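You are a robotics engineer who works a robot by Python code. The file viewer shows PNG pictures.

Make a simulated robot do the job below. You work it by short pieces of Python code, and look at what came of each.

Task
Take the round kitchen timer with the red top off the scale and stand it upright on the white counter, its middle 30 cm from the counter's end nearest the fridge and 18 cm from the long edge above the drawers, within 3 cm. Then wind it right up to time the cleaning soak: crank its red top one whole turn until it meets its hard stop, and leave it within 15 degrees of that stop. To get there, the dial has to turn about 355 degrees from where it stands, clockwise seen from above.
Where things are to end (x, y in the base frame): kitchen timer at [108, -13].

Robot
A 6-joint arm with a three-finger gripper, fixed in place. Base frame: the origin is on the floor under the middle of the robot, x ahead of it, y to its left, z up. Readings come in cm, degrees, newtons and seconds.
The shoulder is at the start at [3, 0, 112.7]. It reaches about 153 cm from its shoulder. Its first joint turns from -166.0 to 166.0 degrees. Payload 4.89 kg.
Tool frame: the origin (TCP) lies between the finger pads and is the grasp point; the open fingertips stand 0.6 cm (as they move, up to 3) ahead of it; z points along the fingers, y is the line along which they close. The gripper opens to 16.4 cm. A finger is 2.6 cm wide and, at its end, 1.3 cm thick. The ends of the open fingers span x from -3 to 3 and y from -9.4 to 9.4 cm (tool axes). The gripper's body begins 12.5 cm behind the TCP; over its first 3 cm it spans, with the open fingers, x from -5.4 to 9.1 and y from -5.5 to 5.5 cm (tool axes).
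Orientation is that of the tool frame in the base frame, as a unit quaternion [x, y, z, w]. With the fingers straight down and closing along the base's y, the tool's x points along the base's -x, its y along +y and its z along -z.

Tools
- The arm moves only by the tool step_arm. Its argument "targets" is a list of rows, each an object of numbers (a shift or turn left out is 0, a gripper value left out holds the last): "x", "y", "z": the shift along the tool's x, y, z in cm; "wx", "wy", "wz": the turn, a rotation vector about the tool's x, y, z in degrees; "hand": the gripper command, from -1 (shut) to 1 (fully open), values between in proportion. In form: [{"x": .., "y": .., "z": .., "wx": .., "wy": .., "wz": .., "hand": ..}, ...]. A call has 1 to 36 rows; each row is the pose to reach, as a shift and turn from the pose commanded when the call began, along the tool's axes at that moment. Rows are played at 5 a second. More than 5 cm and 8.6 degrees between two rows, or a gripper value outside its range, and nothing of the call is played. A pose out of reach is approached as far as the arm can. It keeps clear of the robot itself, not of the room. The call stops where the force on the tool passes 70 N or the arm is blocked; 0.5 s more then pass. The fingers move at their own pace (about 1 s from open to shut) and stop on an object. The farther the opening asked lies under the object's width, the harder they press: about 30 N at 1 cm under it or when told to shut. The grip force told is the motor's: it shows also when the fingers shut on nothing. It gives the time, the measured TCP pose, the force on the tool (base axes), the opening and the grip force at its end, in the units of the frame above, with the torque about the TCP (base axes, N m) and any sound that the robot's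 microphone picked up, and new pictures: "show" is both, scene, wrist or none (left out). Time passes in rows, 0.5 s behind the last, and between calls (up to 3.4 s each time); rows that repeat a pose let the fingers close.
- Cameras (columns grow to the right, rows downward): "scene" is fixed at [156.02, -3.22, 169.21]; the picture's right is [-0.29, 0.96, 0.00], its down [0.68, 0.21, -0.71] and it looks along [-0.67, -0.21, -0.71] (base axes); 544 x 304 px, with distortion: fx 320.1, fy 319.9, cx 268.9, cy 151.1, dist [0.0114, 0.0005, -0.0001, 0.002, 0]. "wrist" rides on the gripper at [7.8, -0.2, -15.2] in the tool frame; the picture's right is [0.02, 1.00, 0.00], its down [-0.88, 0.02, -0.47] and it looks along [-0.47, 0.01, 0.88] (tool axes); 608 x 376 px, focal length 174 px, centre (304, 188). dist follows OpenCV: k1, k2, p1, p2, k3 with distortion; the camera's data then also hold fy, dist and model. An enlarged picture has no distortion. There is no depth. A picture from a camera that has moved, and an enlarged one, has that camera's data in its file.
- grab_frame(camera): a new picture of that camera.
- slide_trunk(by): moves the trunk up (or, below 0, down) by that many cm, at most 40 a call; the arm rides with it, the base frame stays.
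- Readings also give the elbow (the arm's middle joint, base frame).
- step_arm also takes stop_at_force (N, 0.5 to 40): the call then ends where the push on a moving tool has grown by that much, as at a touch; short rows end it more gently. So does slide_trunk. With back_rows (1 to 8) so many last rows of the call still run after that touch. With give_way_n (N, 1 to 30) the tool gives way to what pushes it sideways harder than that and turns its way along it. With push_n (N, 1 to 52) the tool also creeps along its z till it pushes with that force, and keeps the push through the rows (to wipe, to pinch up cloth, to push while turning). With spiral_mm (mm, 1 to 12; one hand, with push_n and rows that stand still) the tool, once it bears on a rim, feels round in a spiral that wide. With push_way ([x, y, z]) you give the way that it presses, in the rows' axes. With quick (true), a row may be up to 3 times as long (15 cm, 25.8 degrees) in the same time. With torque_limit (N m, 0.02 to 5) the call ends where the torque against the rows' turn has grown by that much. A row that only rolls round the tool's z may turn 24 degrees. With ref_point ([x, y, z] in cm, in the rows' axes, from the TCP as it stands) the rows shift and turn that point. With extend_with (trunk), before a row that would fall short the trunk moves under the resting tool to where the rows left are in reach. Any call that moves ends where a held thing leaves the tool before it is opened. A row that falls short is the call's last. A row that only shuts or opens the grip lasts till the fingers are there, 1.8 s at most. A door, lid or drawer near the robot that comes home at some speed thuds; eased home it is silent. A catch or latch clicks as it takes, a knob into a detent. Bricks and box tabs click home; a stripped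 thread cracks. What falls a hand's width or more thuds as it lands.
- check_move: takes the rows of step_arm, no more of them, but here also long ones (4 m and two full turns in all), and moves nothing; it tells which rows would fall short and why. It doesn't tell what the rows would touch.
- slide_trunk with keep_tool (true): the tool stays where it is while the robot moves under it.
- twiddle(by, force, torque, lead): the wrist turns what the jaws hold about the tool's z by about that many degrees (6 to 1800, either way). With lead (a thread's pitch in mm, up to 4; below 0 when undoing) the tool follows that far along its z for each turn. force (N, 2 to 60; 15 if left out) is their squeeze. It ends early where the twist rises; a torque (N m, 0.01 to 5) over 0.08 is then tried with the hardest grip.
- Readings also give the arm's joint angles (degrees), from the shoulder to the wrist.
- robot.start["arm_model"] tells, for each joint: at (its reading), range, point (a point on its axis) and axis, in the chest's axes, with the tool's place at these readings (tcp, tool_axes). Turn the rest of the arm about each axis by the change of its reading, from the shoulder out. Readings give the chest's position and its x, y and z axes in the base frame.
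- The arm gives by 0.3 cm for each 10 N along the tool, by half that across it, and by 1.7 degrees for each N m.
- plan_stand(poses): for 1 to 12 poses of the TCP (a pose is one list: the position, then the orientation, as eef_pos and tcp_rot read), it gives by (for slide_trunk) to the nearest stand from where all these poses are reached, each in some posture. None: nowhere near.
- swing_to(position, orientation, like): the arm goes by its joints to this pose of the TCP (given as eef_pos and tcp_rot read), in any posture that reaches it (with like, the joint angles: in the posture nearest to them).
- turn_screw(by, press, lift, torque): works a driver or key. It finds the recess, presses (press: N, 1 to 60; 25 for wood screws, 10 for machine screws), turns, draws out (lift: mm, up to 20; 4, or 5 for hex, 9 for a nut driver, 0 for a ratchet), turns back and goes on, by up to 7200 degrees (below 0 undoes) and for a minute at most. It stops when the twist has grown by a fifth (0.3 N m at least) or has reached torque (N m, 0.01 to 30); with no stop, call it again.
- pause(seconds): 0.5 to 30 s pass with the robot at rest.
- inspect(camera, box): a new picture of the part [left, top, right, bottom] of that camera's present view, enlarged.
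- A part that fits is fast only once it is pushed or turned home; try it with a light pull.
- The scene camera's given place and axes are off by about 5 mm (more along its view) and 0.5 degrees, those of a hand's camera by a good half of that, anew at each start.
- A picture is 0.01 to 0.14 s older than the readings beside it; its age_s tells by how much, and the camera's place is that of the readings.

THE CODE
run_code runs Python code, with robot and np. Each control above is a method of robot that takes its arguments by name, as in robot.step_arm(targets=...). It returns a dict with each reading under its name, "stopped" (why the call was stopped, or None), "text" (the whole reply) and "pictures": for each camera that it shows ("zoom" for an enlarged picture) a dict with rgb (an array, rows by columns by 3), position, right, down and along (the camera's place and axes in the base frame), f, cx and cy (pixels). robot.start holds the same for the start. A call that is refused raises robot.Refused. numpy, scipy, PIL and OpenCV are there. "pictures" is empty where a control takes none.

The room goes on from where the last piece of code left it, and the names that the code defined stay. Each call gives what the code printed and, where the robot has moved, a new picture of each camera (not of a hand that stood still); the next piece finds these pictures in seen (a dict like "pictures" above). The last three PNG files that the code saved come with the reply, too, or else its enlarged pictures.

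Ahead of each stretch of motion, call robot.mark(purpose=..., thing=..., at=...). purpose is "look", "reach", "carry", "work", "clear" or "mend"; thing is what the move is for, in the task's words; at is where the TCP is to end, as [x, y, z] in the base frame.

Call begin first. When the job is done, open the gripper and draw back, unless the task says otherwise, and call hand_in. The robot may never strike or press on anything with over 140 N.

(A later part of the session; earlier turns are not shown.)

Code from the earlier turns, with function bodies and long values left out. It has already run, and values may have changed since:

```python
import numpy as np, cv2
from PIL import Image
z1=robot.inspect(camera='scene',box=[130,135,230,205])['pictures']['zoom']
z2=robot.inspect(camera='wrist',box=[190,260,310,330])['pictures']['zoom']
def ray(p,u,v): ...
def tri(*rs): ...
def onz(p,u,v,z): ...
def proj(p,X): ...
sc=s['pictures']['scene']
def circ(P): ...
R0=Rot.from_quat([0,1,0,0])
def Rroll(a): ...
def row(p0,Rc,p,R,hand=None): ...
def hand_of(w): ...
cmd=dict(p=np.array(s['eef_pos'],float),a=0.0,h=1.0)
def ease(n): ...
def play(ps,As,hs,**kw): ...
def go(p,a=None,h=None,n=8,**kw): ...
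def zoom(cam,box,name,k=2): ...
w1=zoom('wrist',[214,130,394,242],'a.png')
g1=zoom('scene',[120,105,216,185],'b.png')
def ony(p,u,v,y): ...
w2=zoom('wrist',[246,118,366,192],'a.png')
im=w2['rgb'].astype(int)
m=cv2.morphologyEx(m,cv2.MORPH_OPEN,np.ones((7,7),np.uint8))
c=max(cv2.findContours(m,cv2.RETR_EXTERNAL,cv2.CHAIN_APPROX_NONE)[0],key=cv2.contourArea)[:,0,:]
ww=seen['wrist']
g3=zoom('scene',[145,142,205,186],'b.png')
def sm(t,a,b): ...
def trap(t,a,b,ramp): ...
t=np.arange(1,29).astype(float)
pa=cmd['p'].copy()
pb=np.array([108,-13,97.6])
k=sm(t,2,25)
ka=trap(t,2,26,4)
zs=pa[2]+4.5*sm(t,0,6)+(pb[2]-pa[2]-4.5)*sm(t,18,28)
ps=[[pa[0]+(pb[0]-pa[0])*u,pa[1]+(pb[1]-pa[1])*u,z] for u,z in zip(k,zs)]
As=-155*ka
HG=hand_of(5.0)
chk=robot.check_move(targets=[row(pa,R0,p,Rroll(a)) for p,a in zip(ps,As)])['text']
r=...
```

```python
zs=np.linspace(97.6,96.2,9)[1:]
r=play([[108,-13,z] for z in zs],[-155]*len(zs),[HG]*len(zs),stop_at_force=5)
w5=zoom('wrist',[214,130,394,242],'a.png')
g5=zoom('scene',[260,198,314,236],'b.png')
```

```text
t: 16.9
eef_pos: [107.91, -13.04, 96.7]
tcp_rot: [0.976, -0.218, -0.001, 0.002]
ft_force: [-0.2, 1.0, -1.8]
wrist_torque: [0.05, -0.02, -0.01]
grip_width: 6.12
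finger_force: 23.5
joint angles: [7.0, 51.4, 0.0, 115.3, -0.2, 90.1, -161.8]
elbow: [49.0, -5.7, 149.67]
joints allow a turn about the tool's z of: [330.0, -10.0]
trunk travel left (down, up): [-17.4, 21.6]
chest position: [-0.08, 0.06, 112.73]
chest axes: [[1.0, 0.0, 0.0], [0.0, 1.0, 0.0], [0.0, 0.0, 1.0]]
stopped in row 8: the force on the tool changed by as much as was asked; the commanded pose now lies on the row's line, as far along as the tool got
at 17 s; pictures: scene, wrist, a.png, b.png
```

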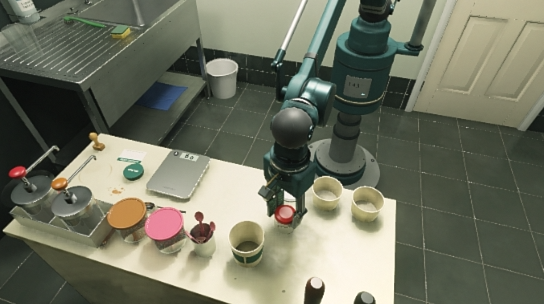

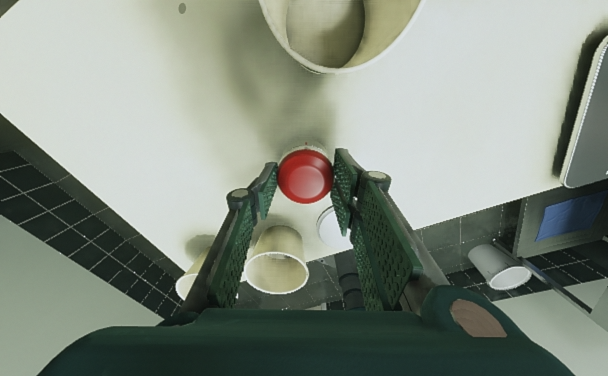

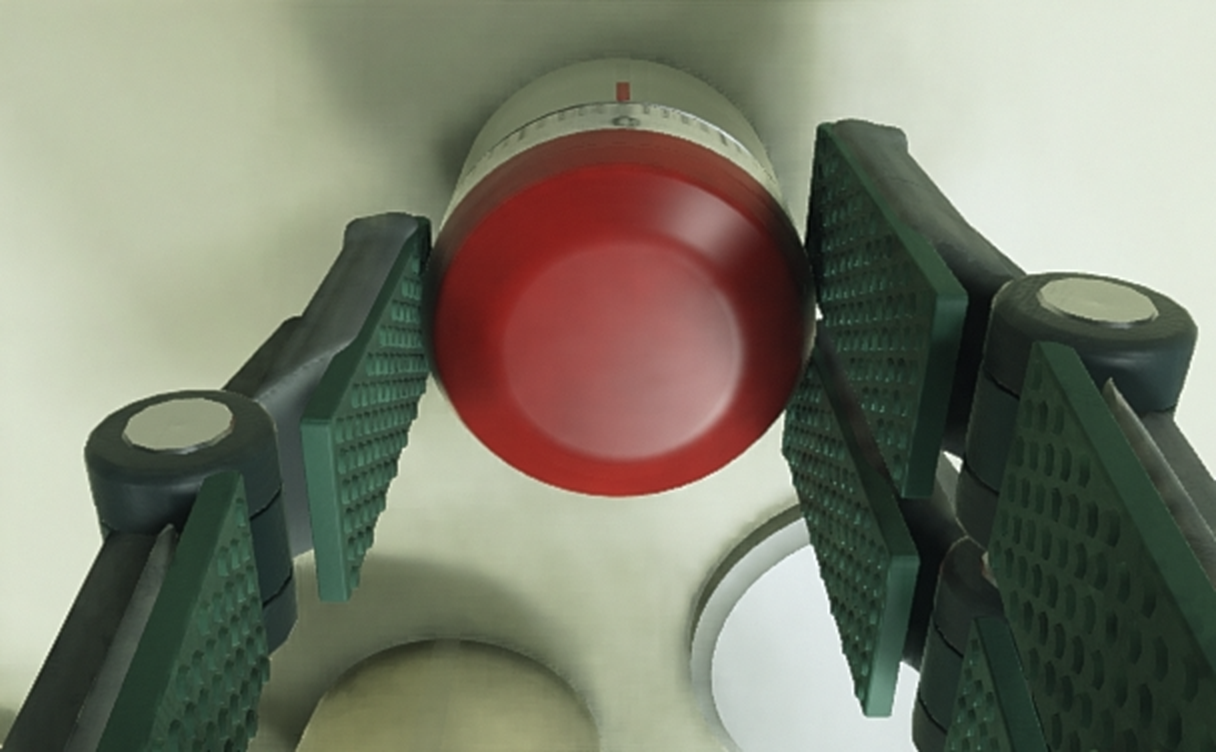

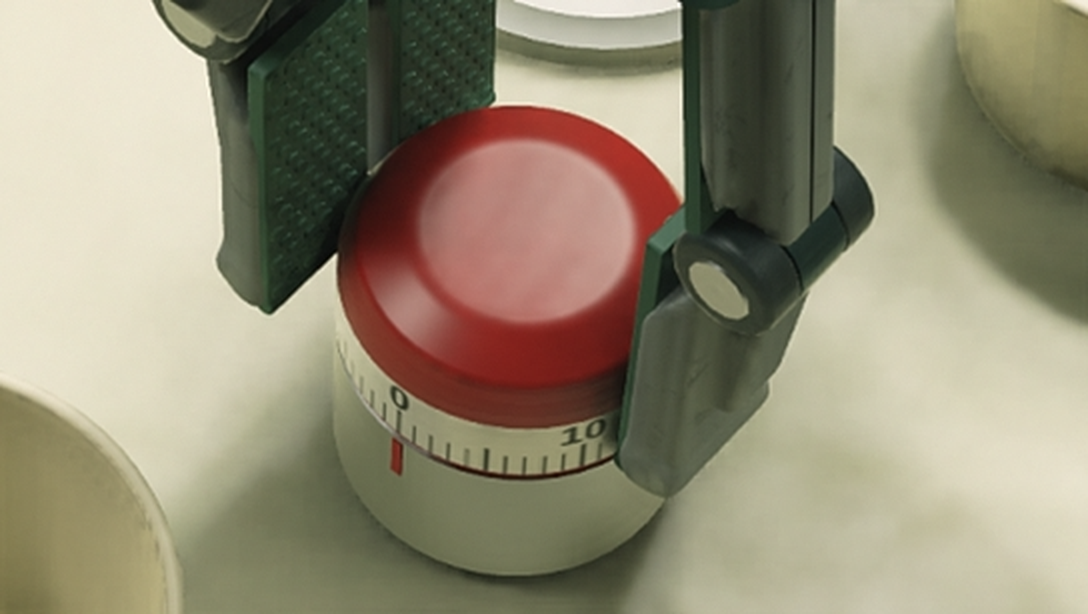

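```python
cmd['p']=np.array([108,-13,96.7])
robot.mark(purpose='work',thing="kitchen timer's red top",at=[108,-13,96.7])
inc=np.cumsum([0,0,0,4,9,13,15,15,15,12,7])
r=play([cmd['p']]*len(inc),-155+inc,[HG]*len(inc),push_n=15,torque_limit=0.5)
w6=zoom('wrist',[214,130,394,242],'a.png')
g6=zoom('scene',[260,198,314,236],'b.png')
```

```text
t: 19.5
eef_pos: [107.95, -13.06, 96.68]
tcp_rot: [-0.539, 0.842, -0.002, 0.001]
ft_force: [4.8, 1.3, 12.6]
wrist_torque: [0.02, 0.02, 0.02]
grip_width: 6.12
finger_force: 23.9
joint angles: [7.0, 51.3, 0.0, 115.5, -0.1, 89.7, -72.3]
elbow: [48.85, -5.53, 149.73]
joints allow a turn about the tool's z of: [240.0, -100.0]
trunk travel left (down, up): [-17.4, 21.6]
chest position: [-0.12, 0.07, 112.73]
chest axes: [[1.0, 0.0, 0.0004], [0.0, 1.0, -0.0001], [-0.0004, 0.0001, 1.0]]
at 20 s; pictures: scene, wrist, a.png, b.png
```

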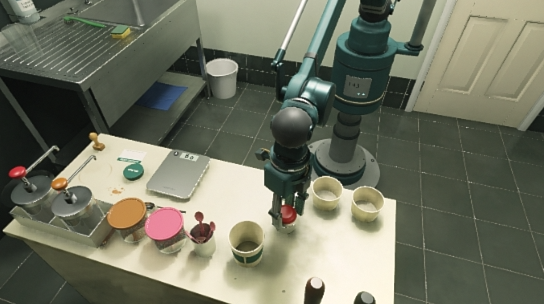

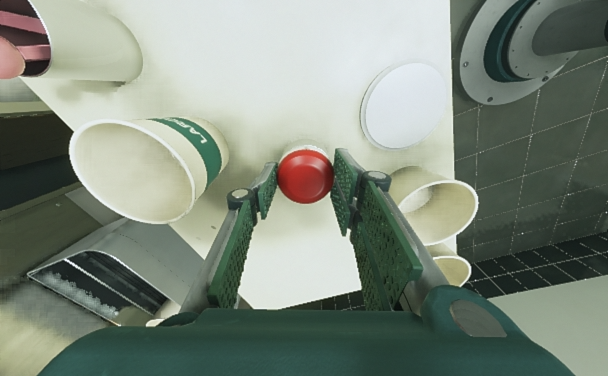

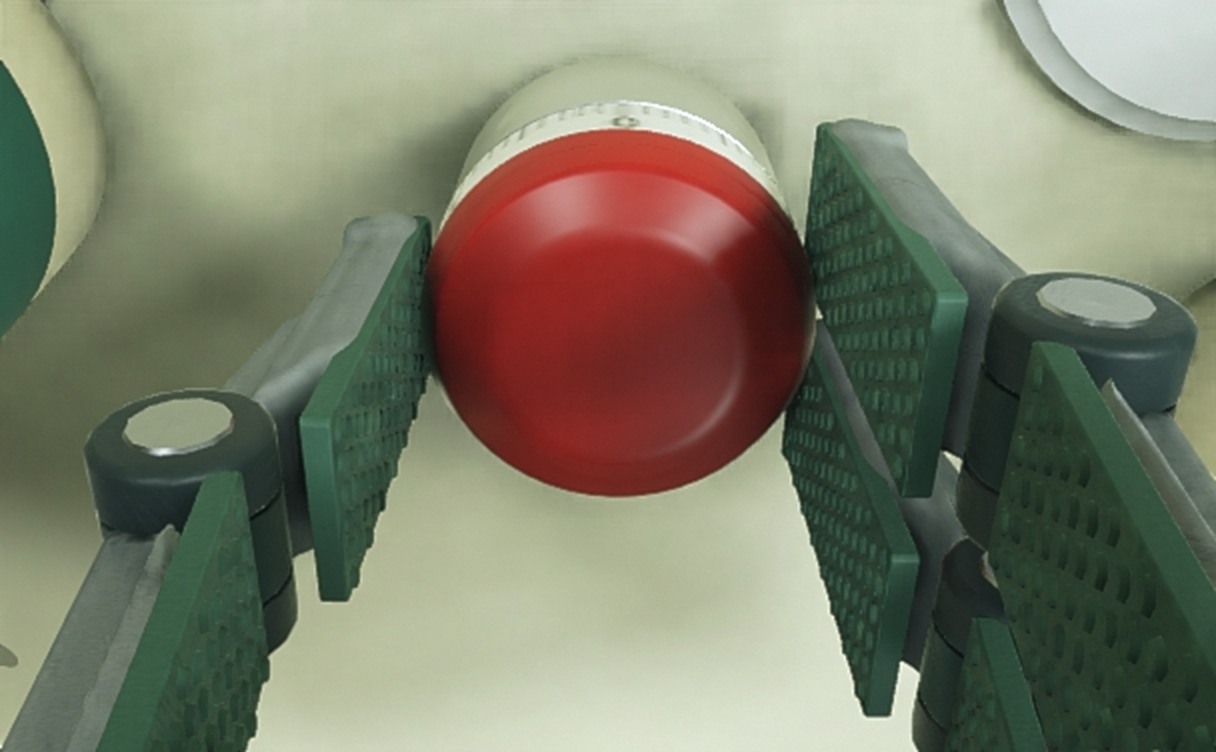

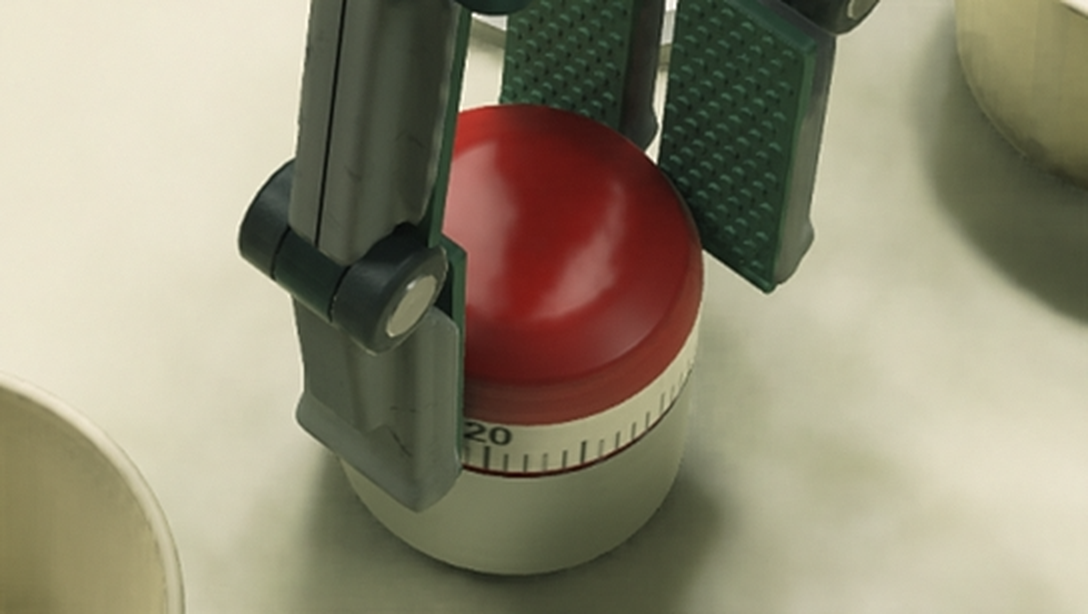

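```python
inc=np.cumsum([5,11]+[16]*12+[13,9,5]); print(inc[-1])
r=play([cmd['p']]*len(inc),-65+inc,[HG]*len(inc),push_n=15,torque_limit=0.3)
w7=zoom('wrist',[214,130,394,242],'a.png')
g7=zoom('scene',[260,198,314,236],'b.png')
```

```text
235
t: 23.8
eef_pos: [107.79, -13.02, 96.62]
tcp_rot: [0.996, 0.088, -0.001, 0.0]
ft_force: [-1.2, 0.9, 14.5]
wrist_torque: [0.02, 0.01, 0.02]
grip_width: 6.12
finger_force: 24.2
joint angles: [7.1, 51.4, 0.0, 115.4, 0.1, 90.2, 162.8]
elbow: [48.87, -5.37, 149.65]
joints allow a turn about the tool's z of: [10.0, -330.0]
trunk travel left (down, up): [-17.4, 21.6]
chest position: [-0.07, -0.05, 112.68]
chest axes: [[1.0, 0.0, 0.0007], [0.0, 1.0, -0.0001], [-0.0007, 0.0001, 1.0]]
at 24 s; pictures: scene, wrist, a.png, b.png
```

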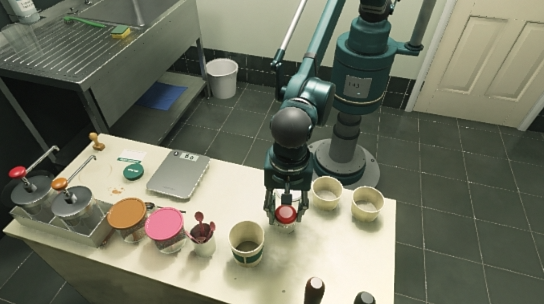

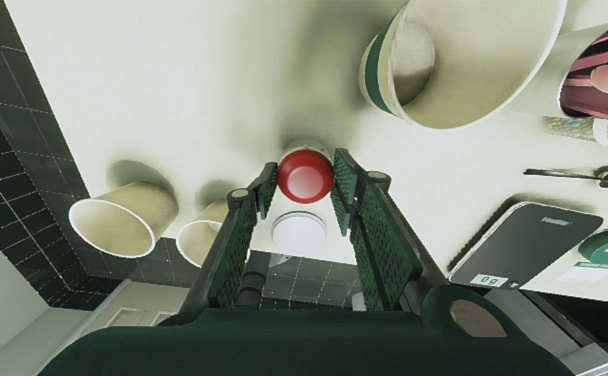

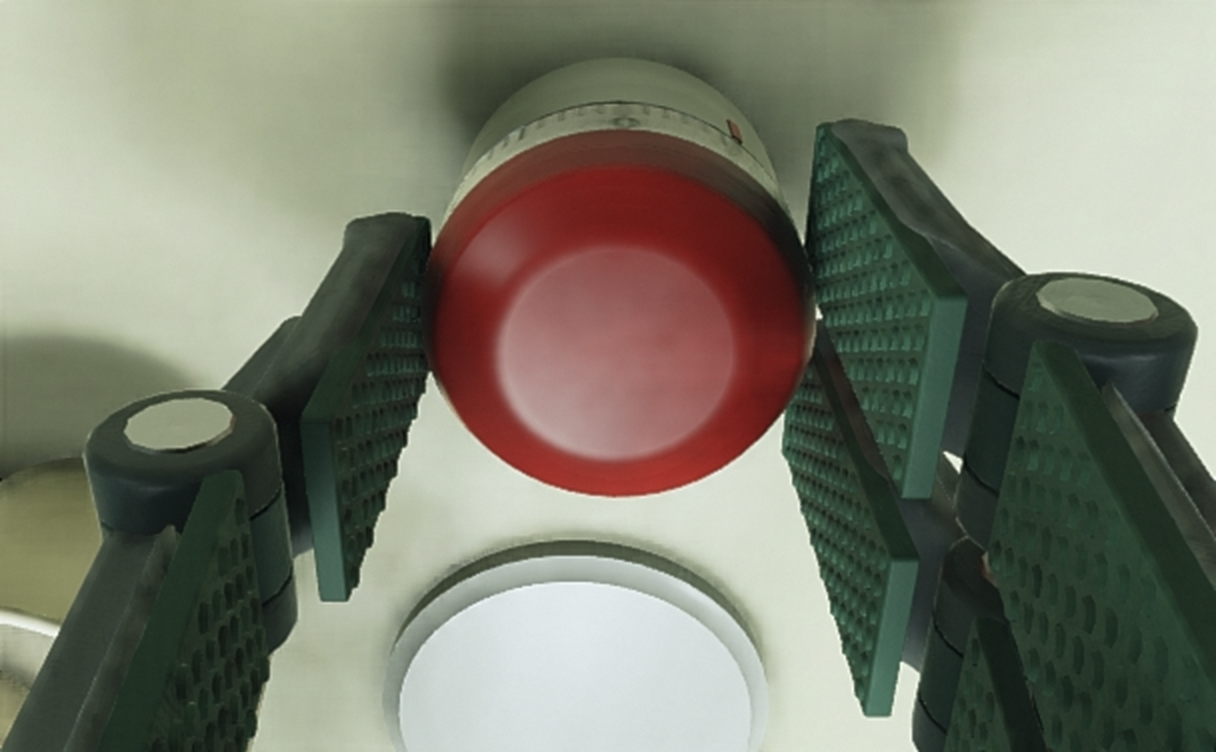

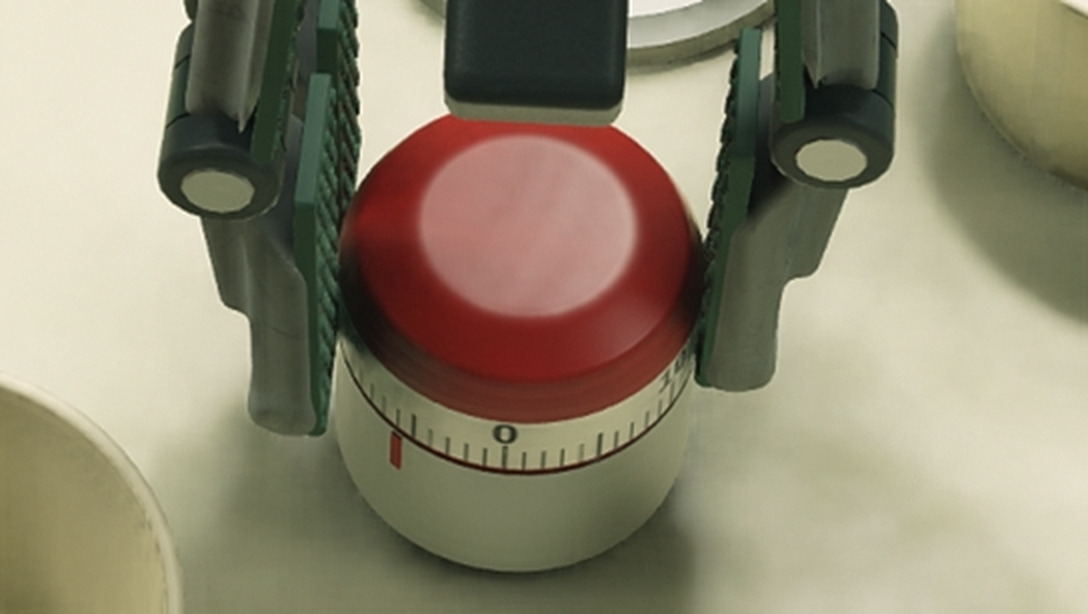

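```python
cmd['p']=np.array([108,-13,96.25])
up=[108,-13,96.7]; HO=hand_of(7.8)
r=play([up]*6,[170,170,162,147,132,125],[HG]+[HO]*5)
g8=zoom('scene',[260,198,314,236],'b.png')
w8=zoom('wrist',[214,130,394,242],'a.png')
```

```text
t: 25.7
eef_pos: [107.92, -13.0, 96.36]
tcp_rot: [0.886, 0.464, -0.001, 0.0]
ft_force: [0.2, 0.2, -0.6]
wrist_torque: [0.02, 0.03, 0.02]
grip_width: 7.85
finger_force: 0.1
joint angles: [7.0, 51.5, 0.0, 115.4, 0.0, 90.1, 117.7]
elbow: [49.02, -5.77, 149.39]
joints allow a turn about the tool's z of: [50.0, -290.0]
trunk travel left (down, up): [-17.4, 21.6]
chest position: [-0.01, -0.05, 112.71]
chest axes: [[1.0, 0.0, 0.0], [0.0, 1.0, 0.0], [0.0, 0.0, 1.0]]
at 26 s; pictures: scene, wrist, b.png, a.png
```

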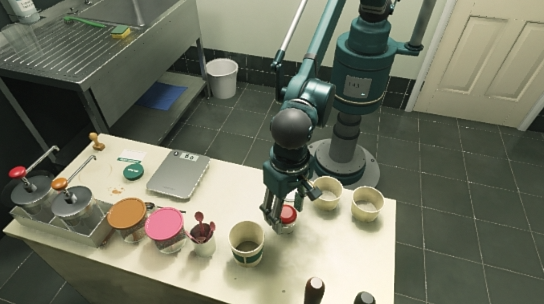

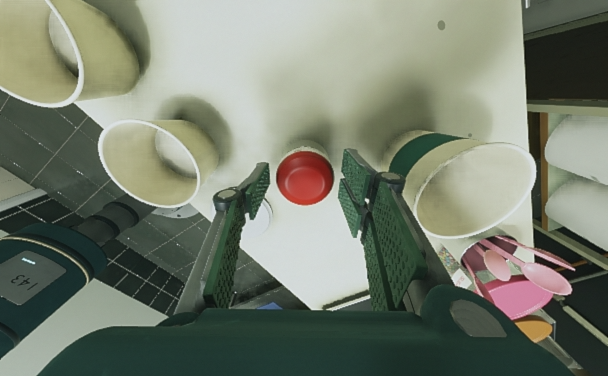

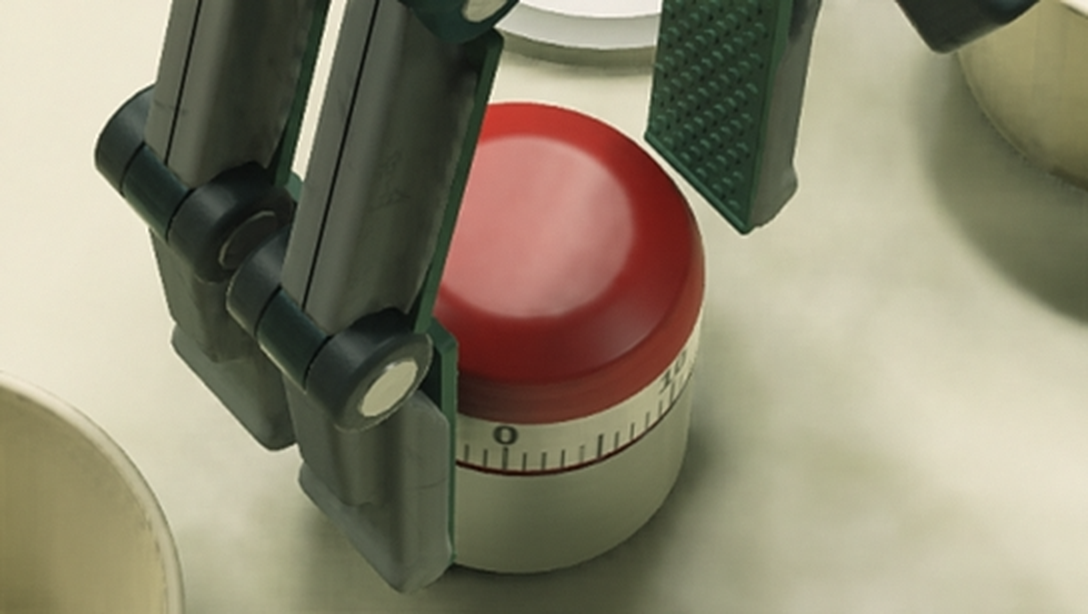

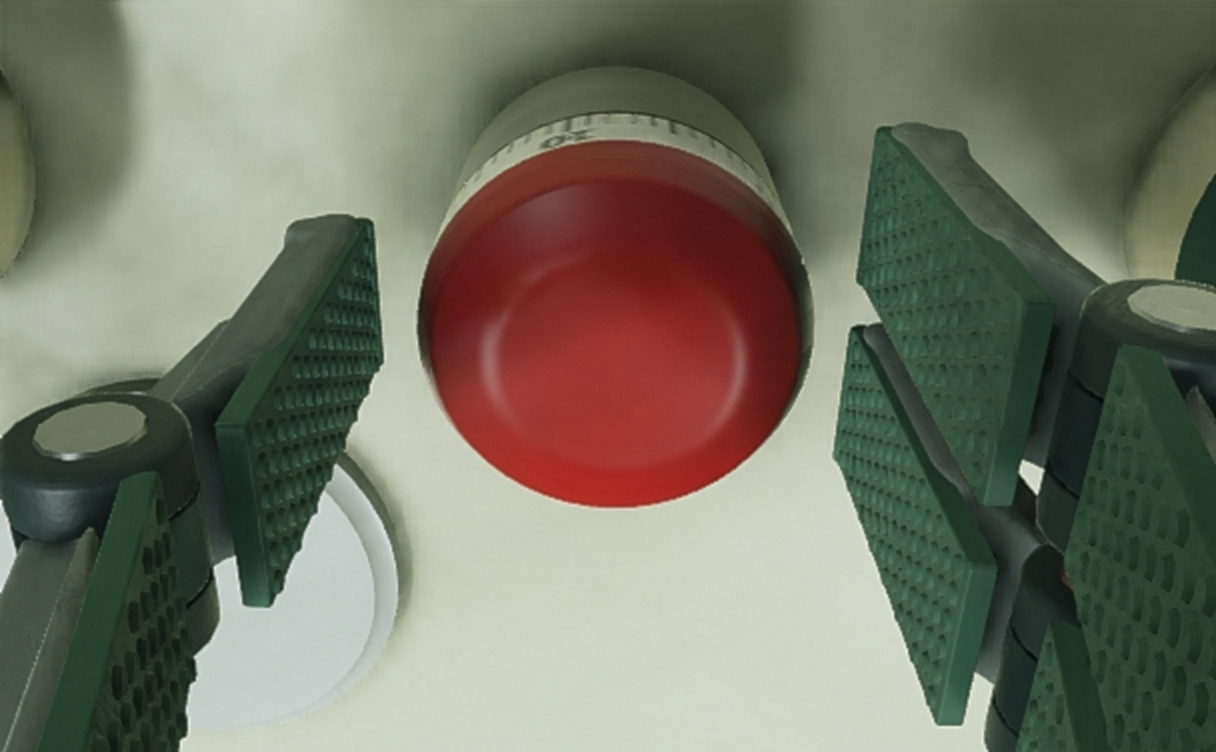

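```python
cmd['p']=np.array(r['eef_pos'],float)
pg=[107.83,-13.0,96.8]
r=play([pg,pg],[125,125],[HO,HG])
g9=zoom('scene',[260,198,314,236],'c.png')
if 5.9<r['grip_width']<6.35 and r['eef_pos'][2]>96.6:
    inc=np.cumsum([0,0,0,4,7,7,5,3,2,2,2,2,2,2,2])
    r=play([pg]*len(inc),125+inc,[HG]*len(inc),push_n=18,torque_limit=0.13)
w10=zoom('wrist',[214,130,394,242],'a.png')
g10=zoom('scene',[260,198,314,236],'b.png')
```

```text
t: 26.5
eef_pos: [107.82, -12.92, 96.86]
tcp_rot: [0.886, 0.463, -0.002, -0.001]
ft_force: [-0.5, 0.9, -1.0]
wrist_torque: [0.04, 0.04, 0.03]
grip_width: 6.11
finger_force: 29.4
joint angles: [7.1, 51.2, 0.0, 115.2, 0.0, 90.2, 117.7]
elbow: [49.14, -5.89, 150.05]
joints allow a turn about the tool's z of: [50.0, -290.0]
trunk travel left (down, up): [-17.4, 21.6]
chest position: [-0.01, -0.05, 112.71]
chest axes: [[1.0, 0.0, 0.0], [0.0, 1.0, 0.0], [0.0, 0.0, 1.0]]
t: 29.5
eef_pos: [107.86, -12.92, 96.86]
tcp_rot: [0.981, 0.194, 0.0, -0.001]
ft_force: [0.4, -0.5, 3.9]
wrist_torque: [-0.02, 0.01, 0.03]
grip_width: 6.11
finger_force: 29.6
joint angles: [7.1, 51.2, 0.0, 115.2, 0.1, 90.1, 150.4]
elbow: [49.14, -5.89, 150.05]
joints allow a turn about the tool's z of: [20.0, -320.0]
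trunk travel left (down, up): [-17.4, 21.6]
chest position: [-0.01, -0.05, 112.69]
chest axes: [[1.0, 0.0, 0.0], [0.0, 1.0, 0.0], [0.0, 0.0, 1.0]]
stopped in row 13: the torque grew by the amount asked; the commanded pose is now the measured one
at 30 s; pictures: scene, wrist, c.png, a.png, b.png
```

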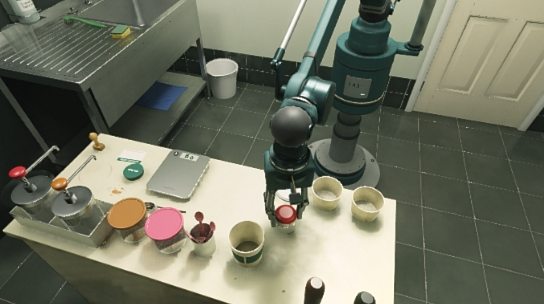

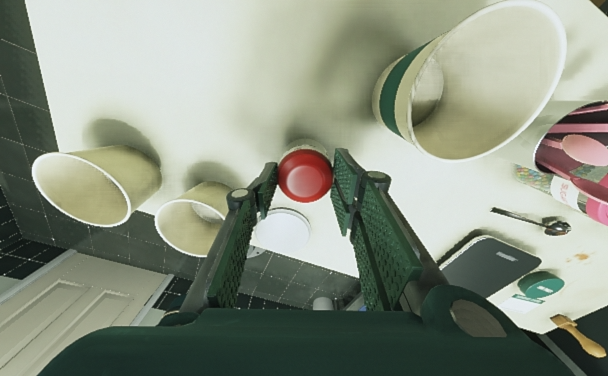

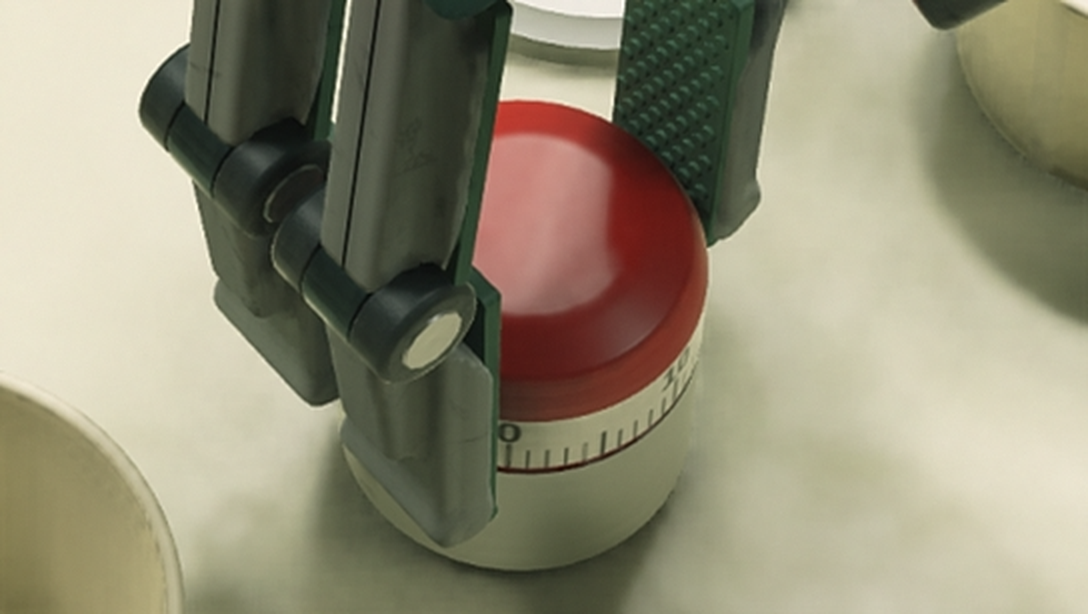

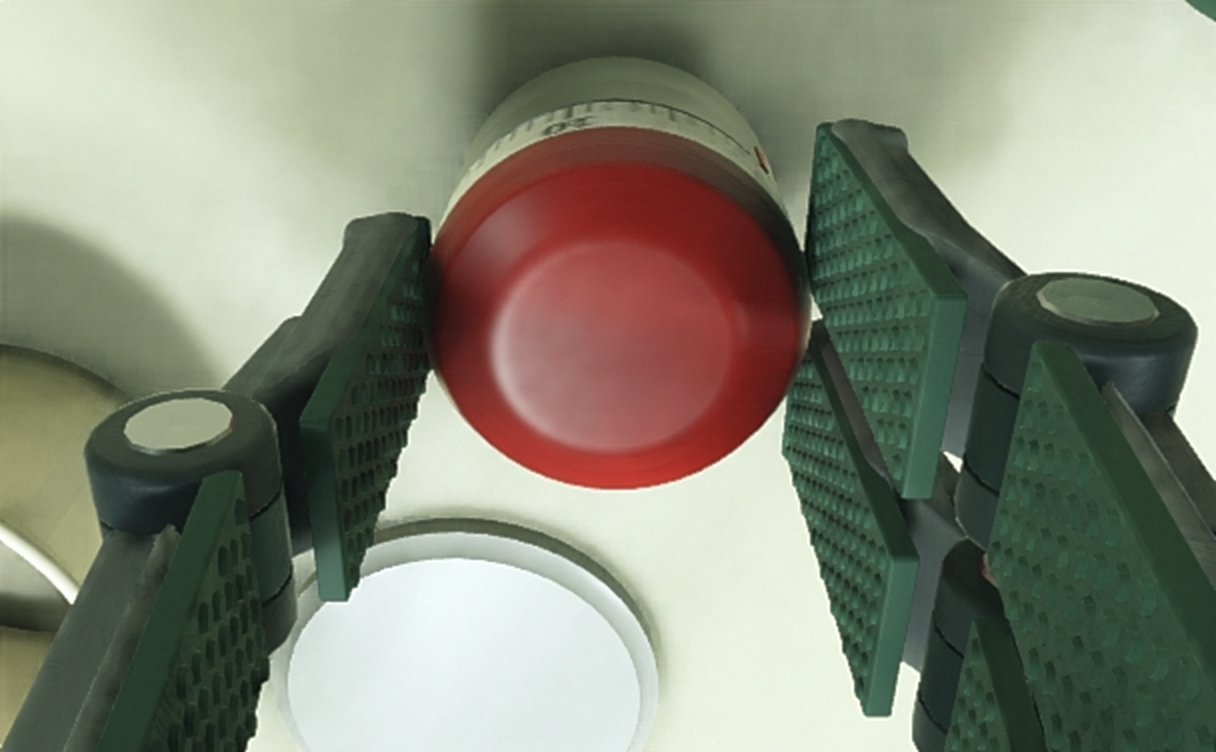

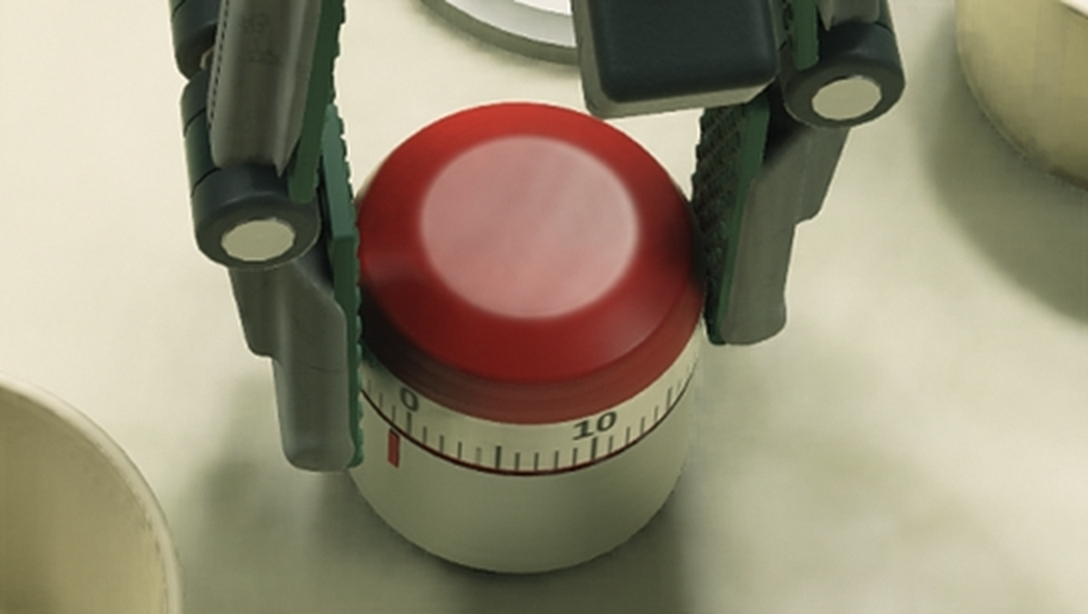

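```python
cmd['p']=np.array(r['eef_pos'],float); cmd['a']=157.6
pa=cmd['p'].copy()
robot.mark(purpose='clear',thing='kitchen timer',at=[pa[0]-6,pa[1],pa[2]+18])
t=np.arange(1,11).astype(float)
ps=[pa]+[pa+[-6*float(sm(u,4,10)),0,18*float(sm(u,0,10))] for u in t]
h0=hand_of(8.6)
hs=[h0]+[h0+(1-h0)*float(sm(u,5,10)) for u in t]
r=play(ps,[157.6]*len(ps),np.clip(hs,-1,1))
g11=zoom('scene',[260,198,314,236],'b.png')
f=robot.grab_frame(camera='scene')['pictures']['scene']
Image.fromarray(np.vstack([sc['rgb'][110:],f['rgb'][110:]])).resize((1632,1164),Image.LANCZOS).save('a.png')
q,_=circ([onz(g11,u/2,v/2,90) for u,v in [(352,480),(385,527),(440,560),(520,572),(590,558),(650,520),(682,465)]])
print('centre (scene)',q,'from end',16.5-q[1],'from edge',q[0]-89.6)
```

```text
t: 32.6
eef_pos: [101.86, -13.05, 114.75]
tcp_rot: [0.981, 0.195, 0.002, 0.001]
ft_force: [0.3, 0.1, 0.1]
wrist_torque: [0.01, 0.02, 0.01]
grip_width: 16.36
finger_force: 0.1
joint angles: [7.5, 38.5, 0.0, 105.5, 0.1, 89.8, 150.0]
elbow: [39.5, -5.01, 159.09]
joints allow a turn about the tool's z of: [20.0, -320.0]
trunk travel left (down, up): [-17.4, 21.6]
chest position: [0.01, -0.05, 112.71]
chest axes: [[1.0, 0.0, -0.0002], [0.0, 1.0, 0.0], [0.0002, 0.0, 1.0]]
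centre (scene) [107.3  -13.5    3.12] from end 30.0 from edge 17.700000000000003
at 33 s; pictures: scene, wrist, b.png, a.png
```

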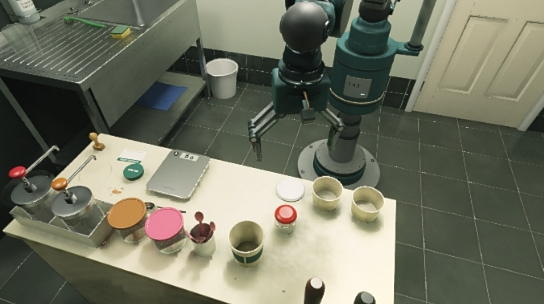

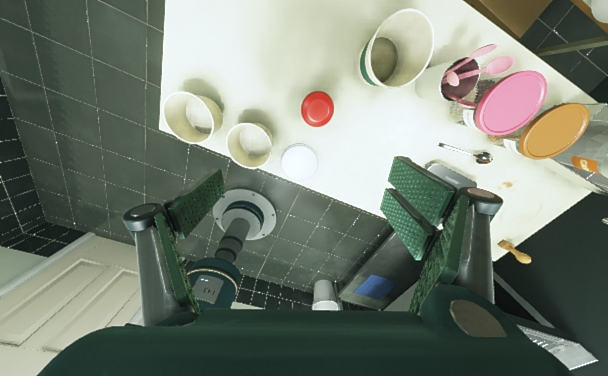

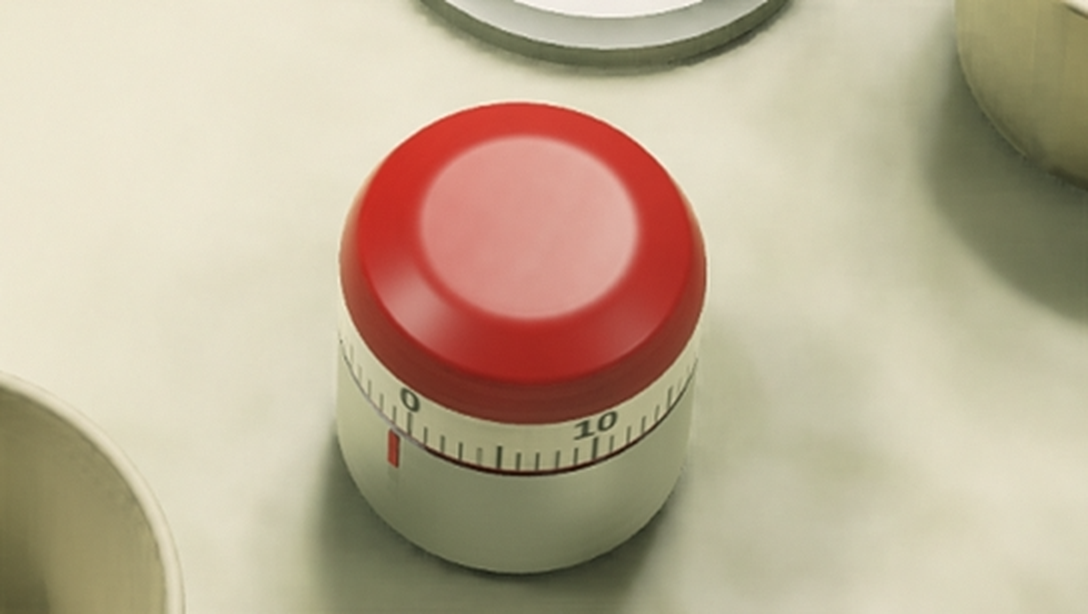

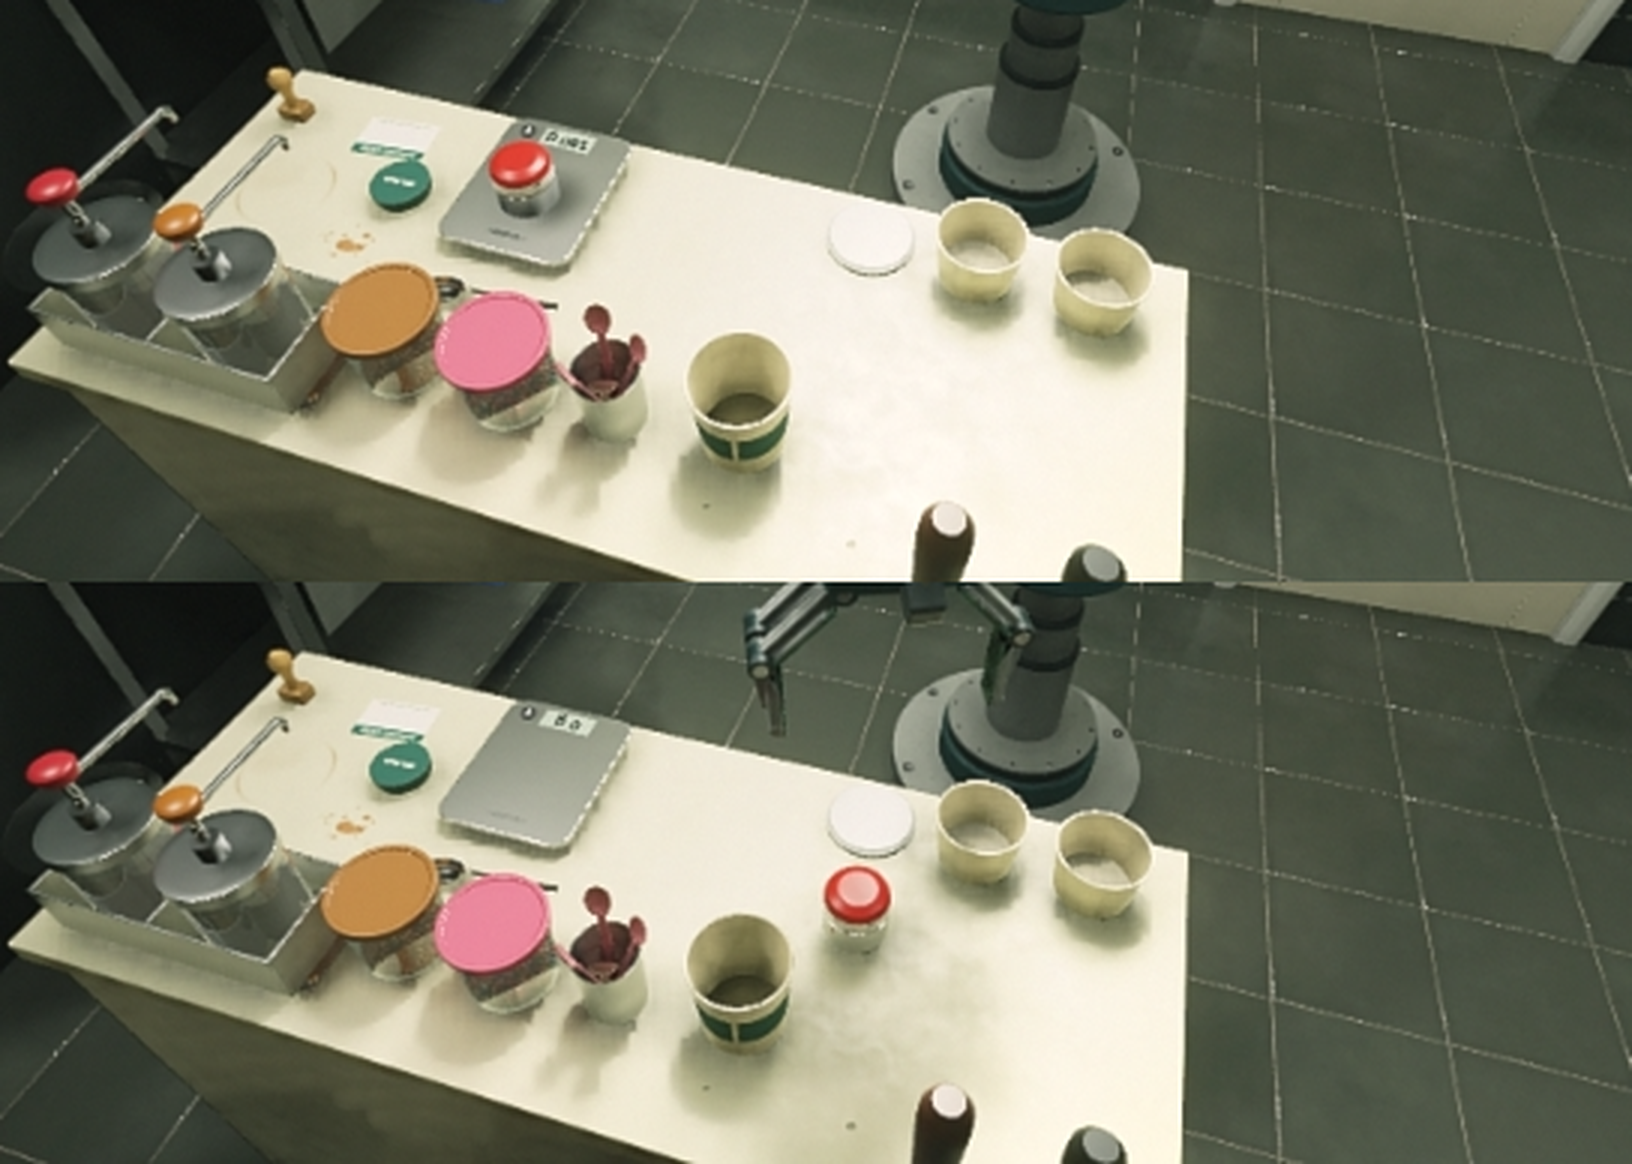

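Request:
hand_in()

```text
Handed in.
```

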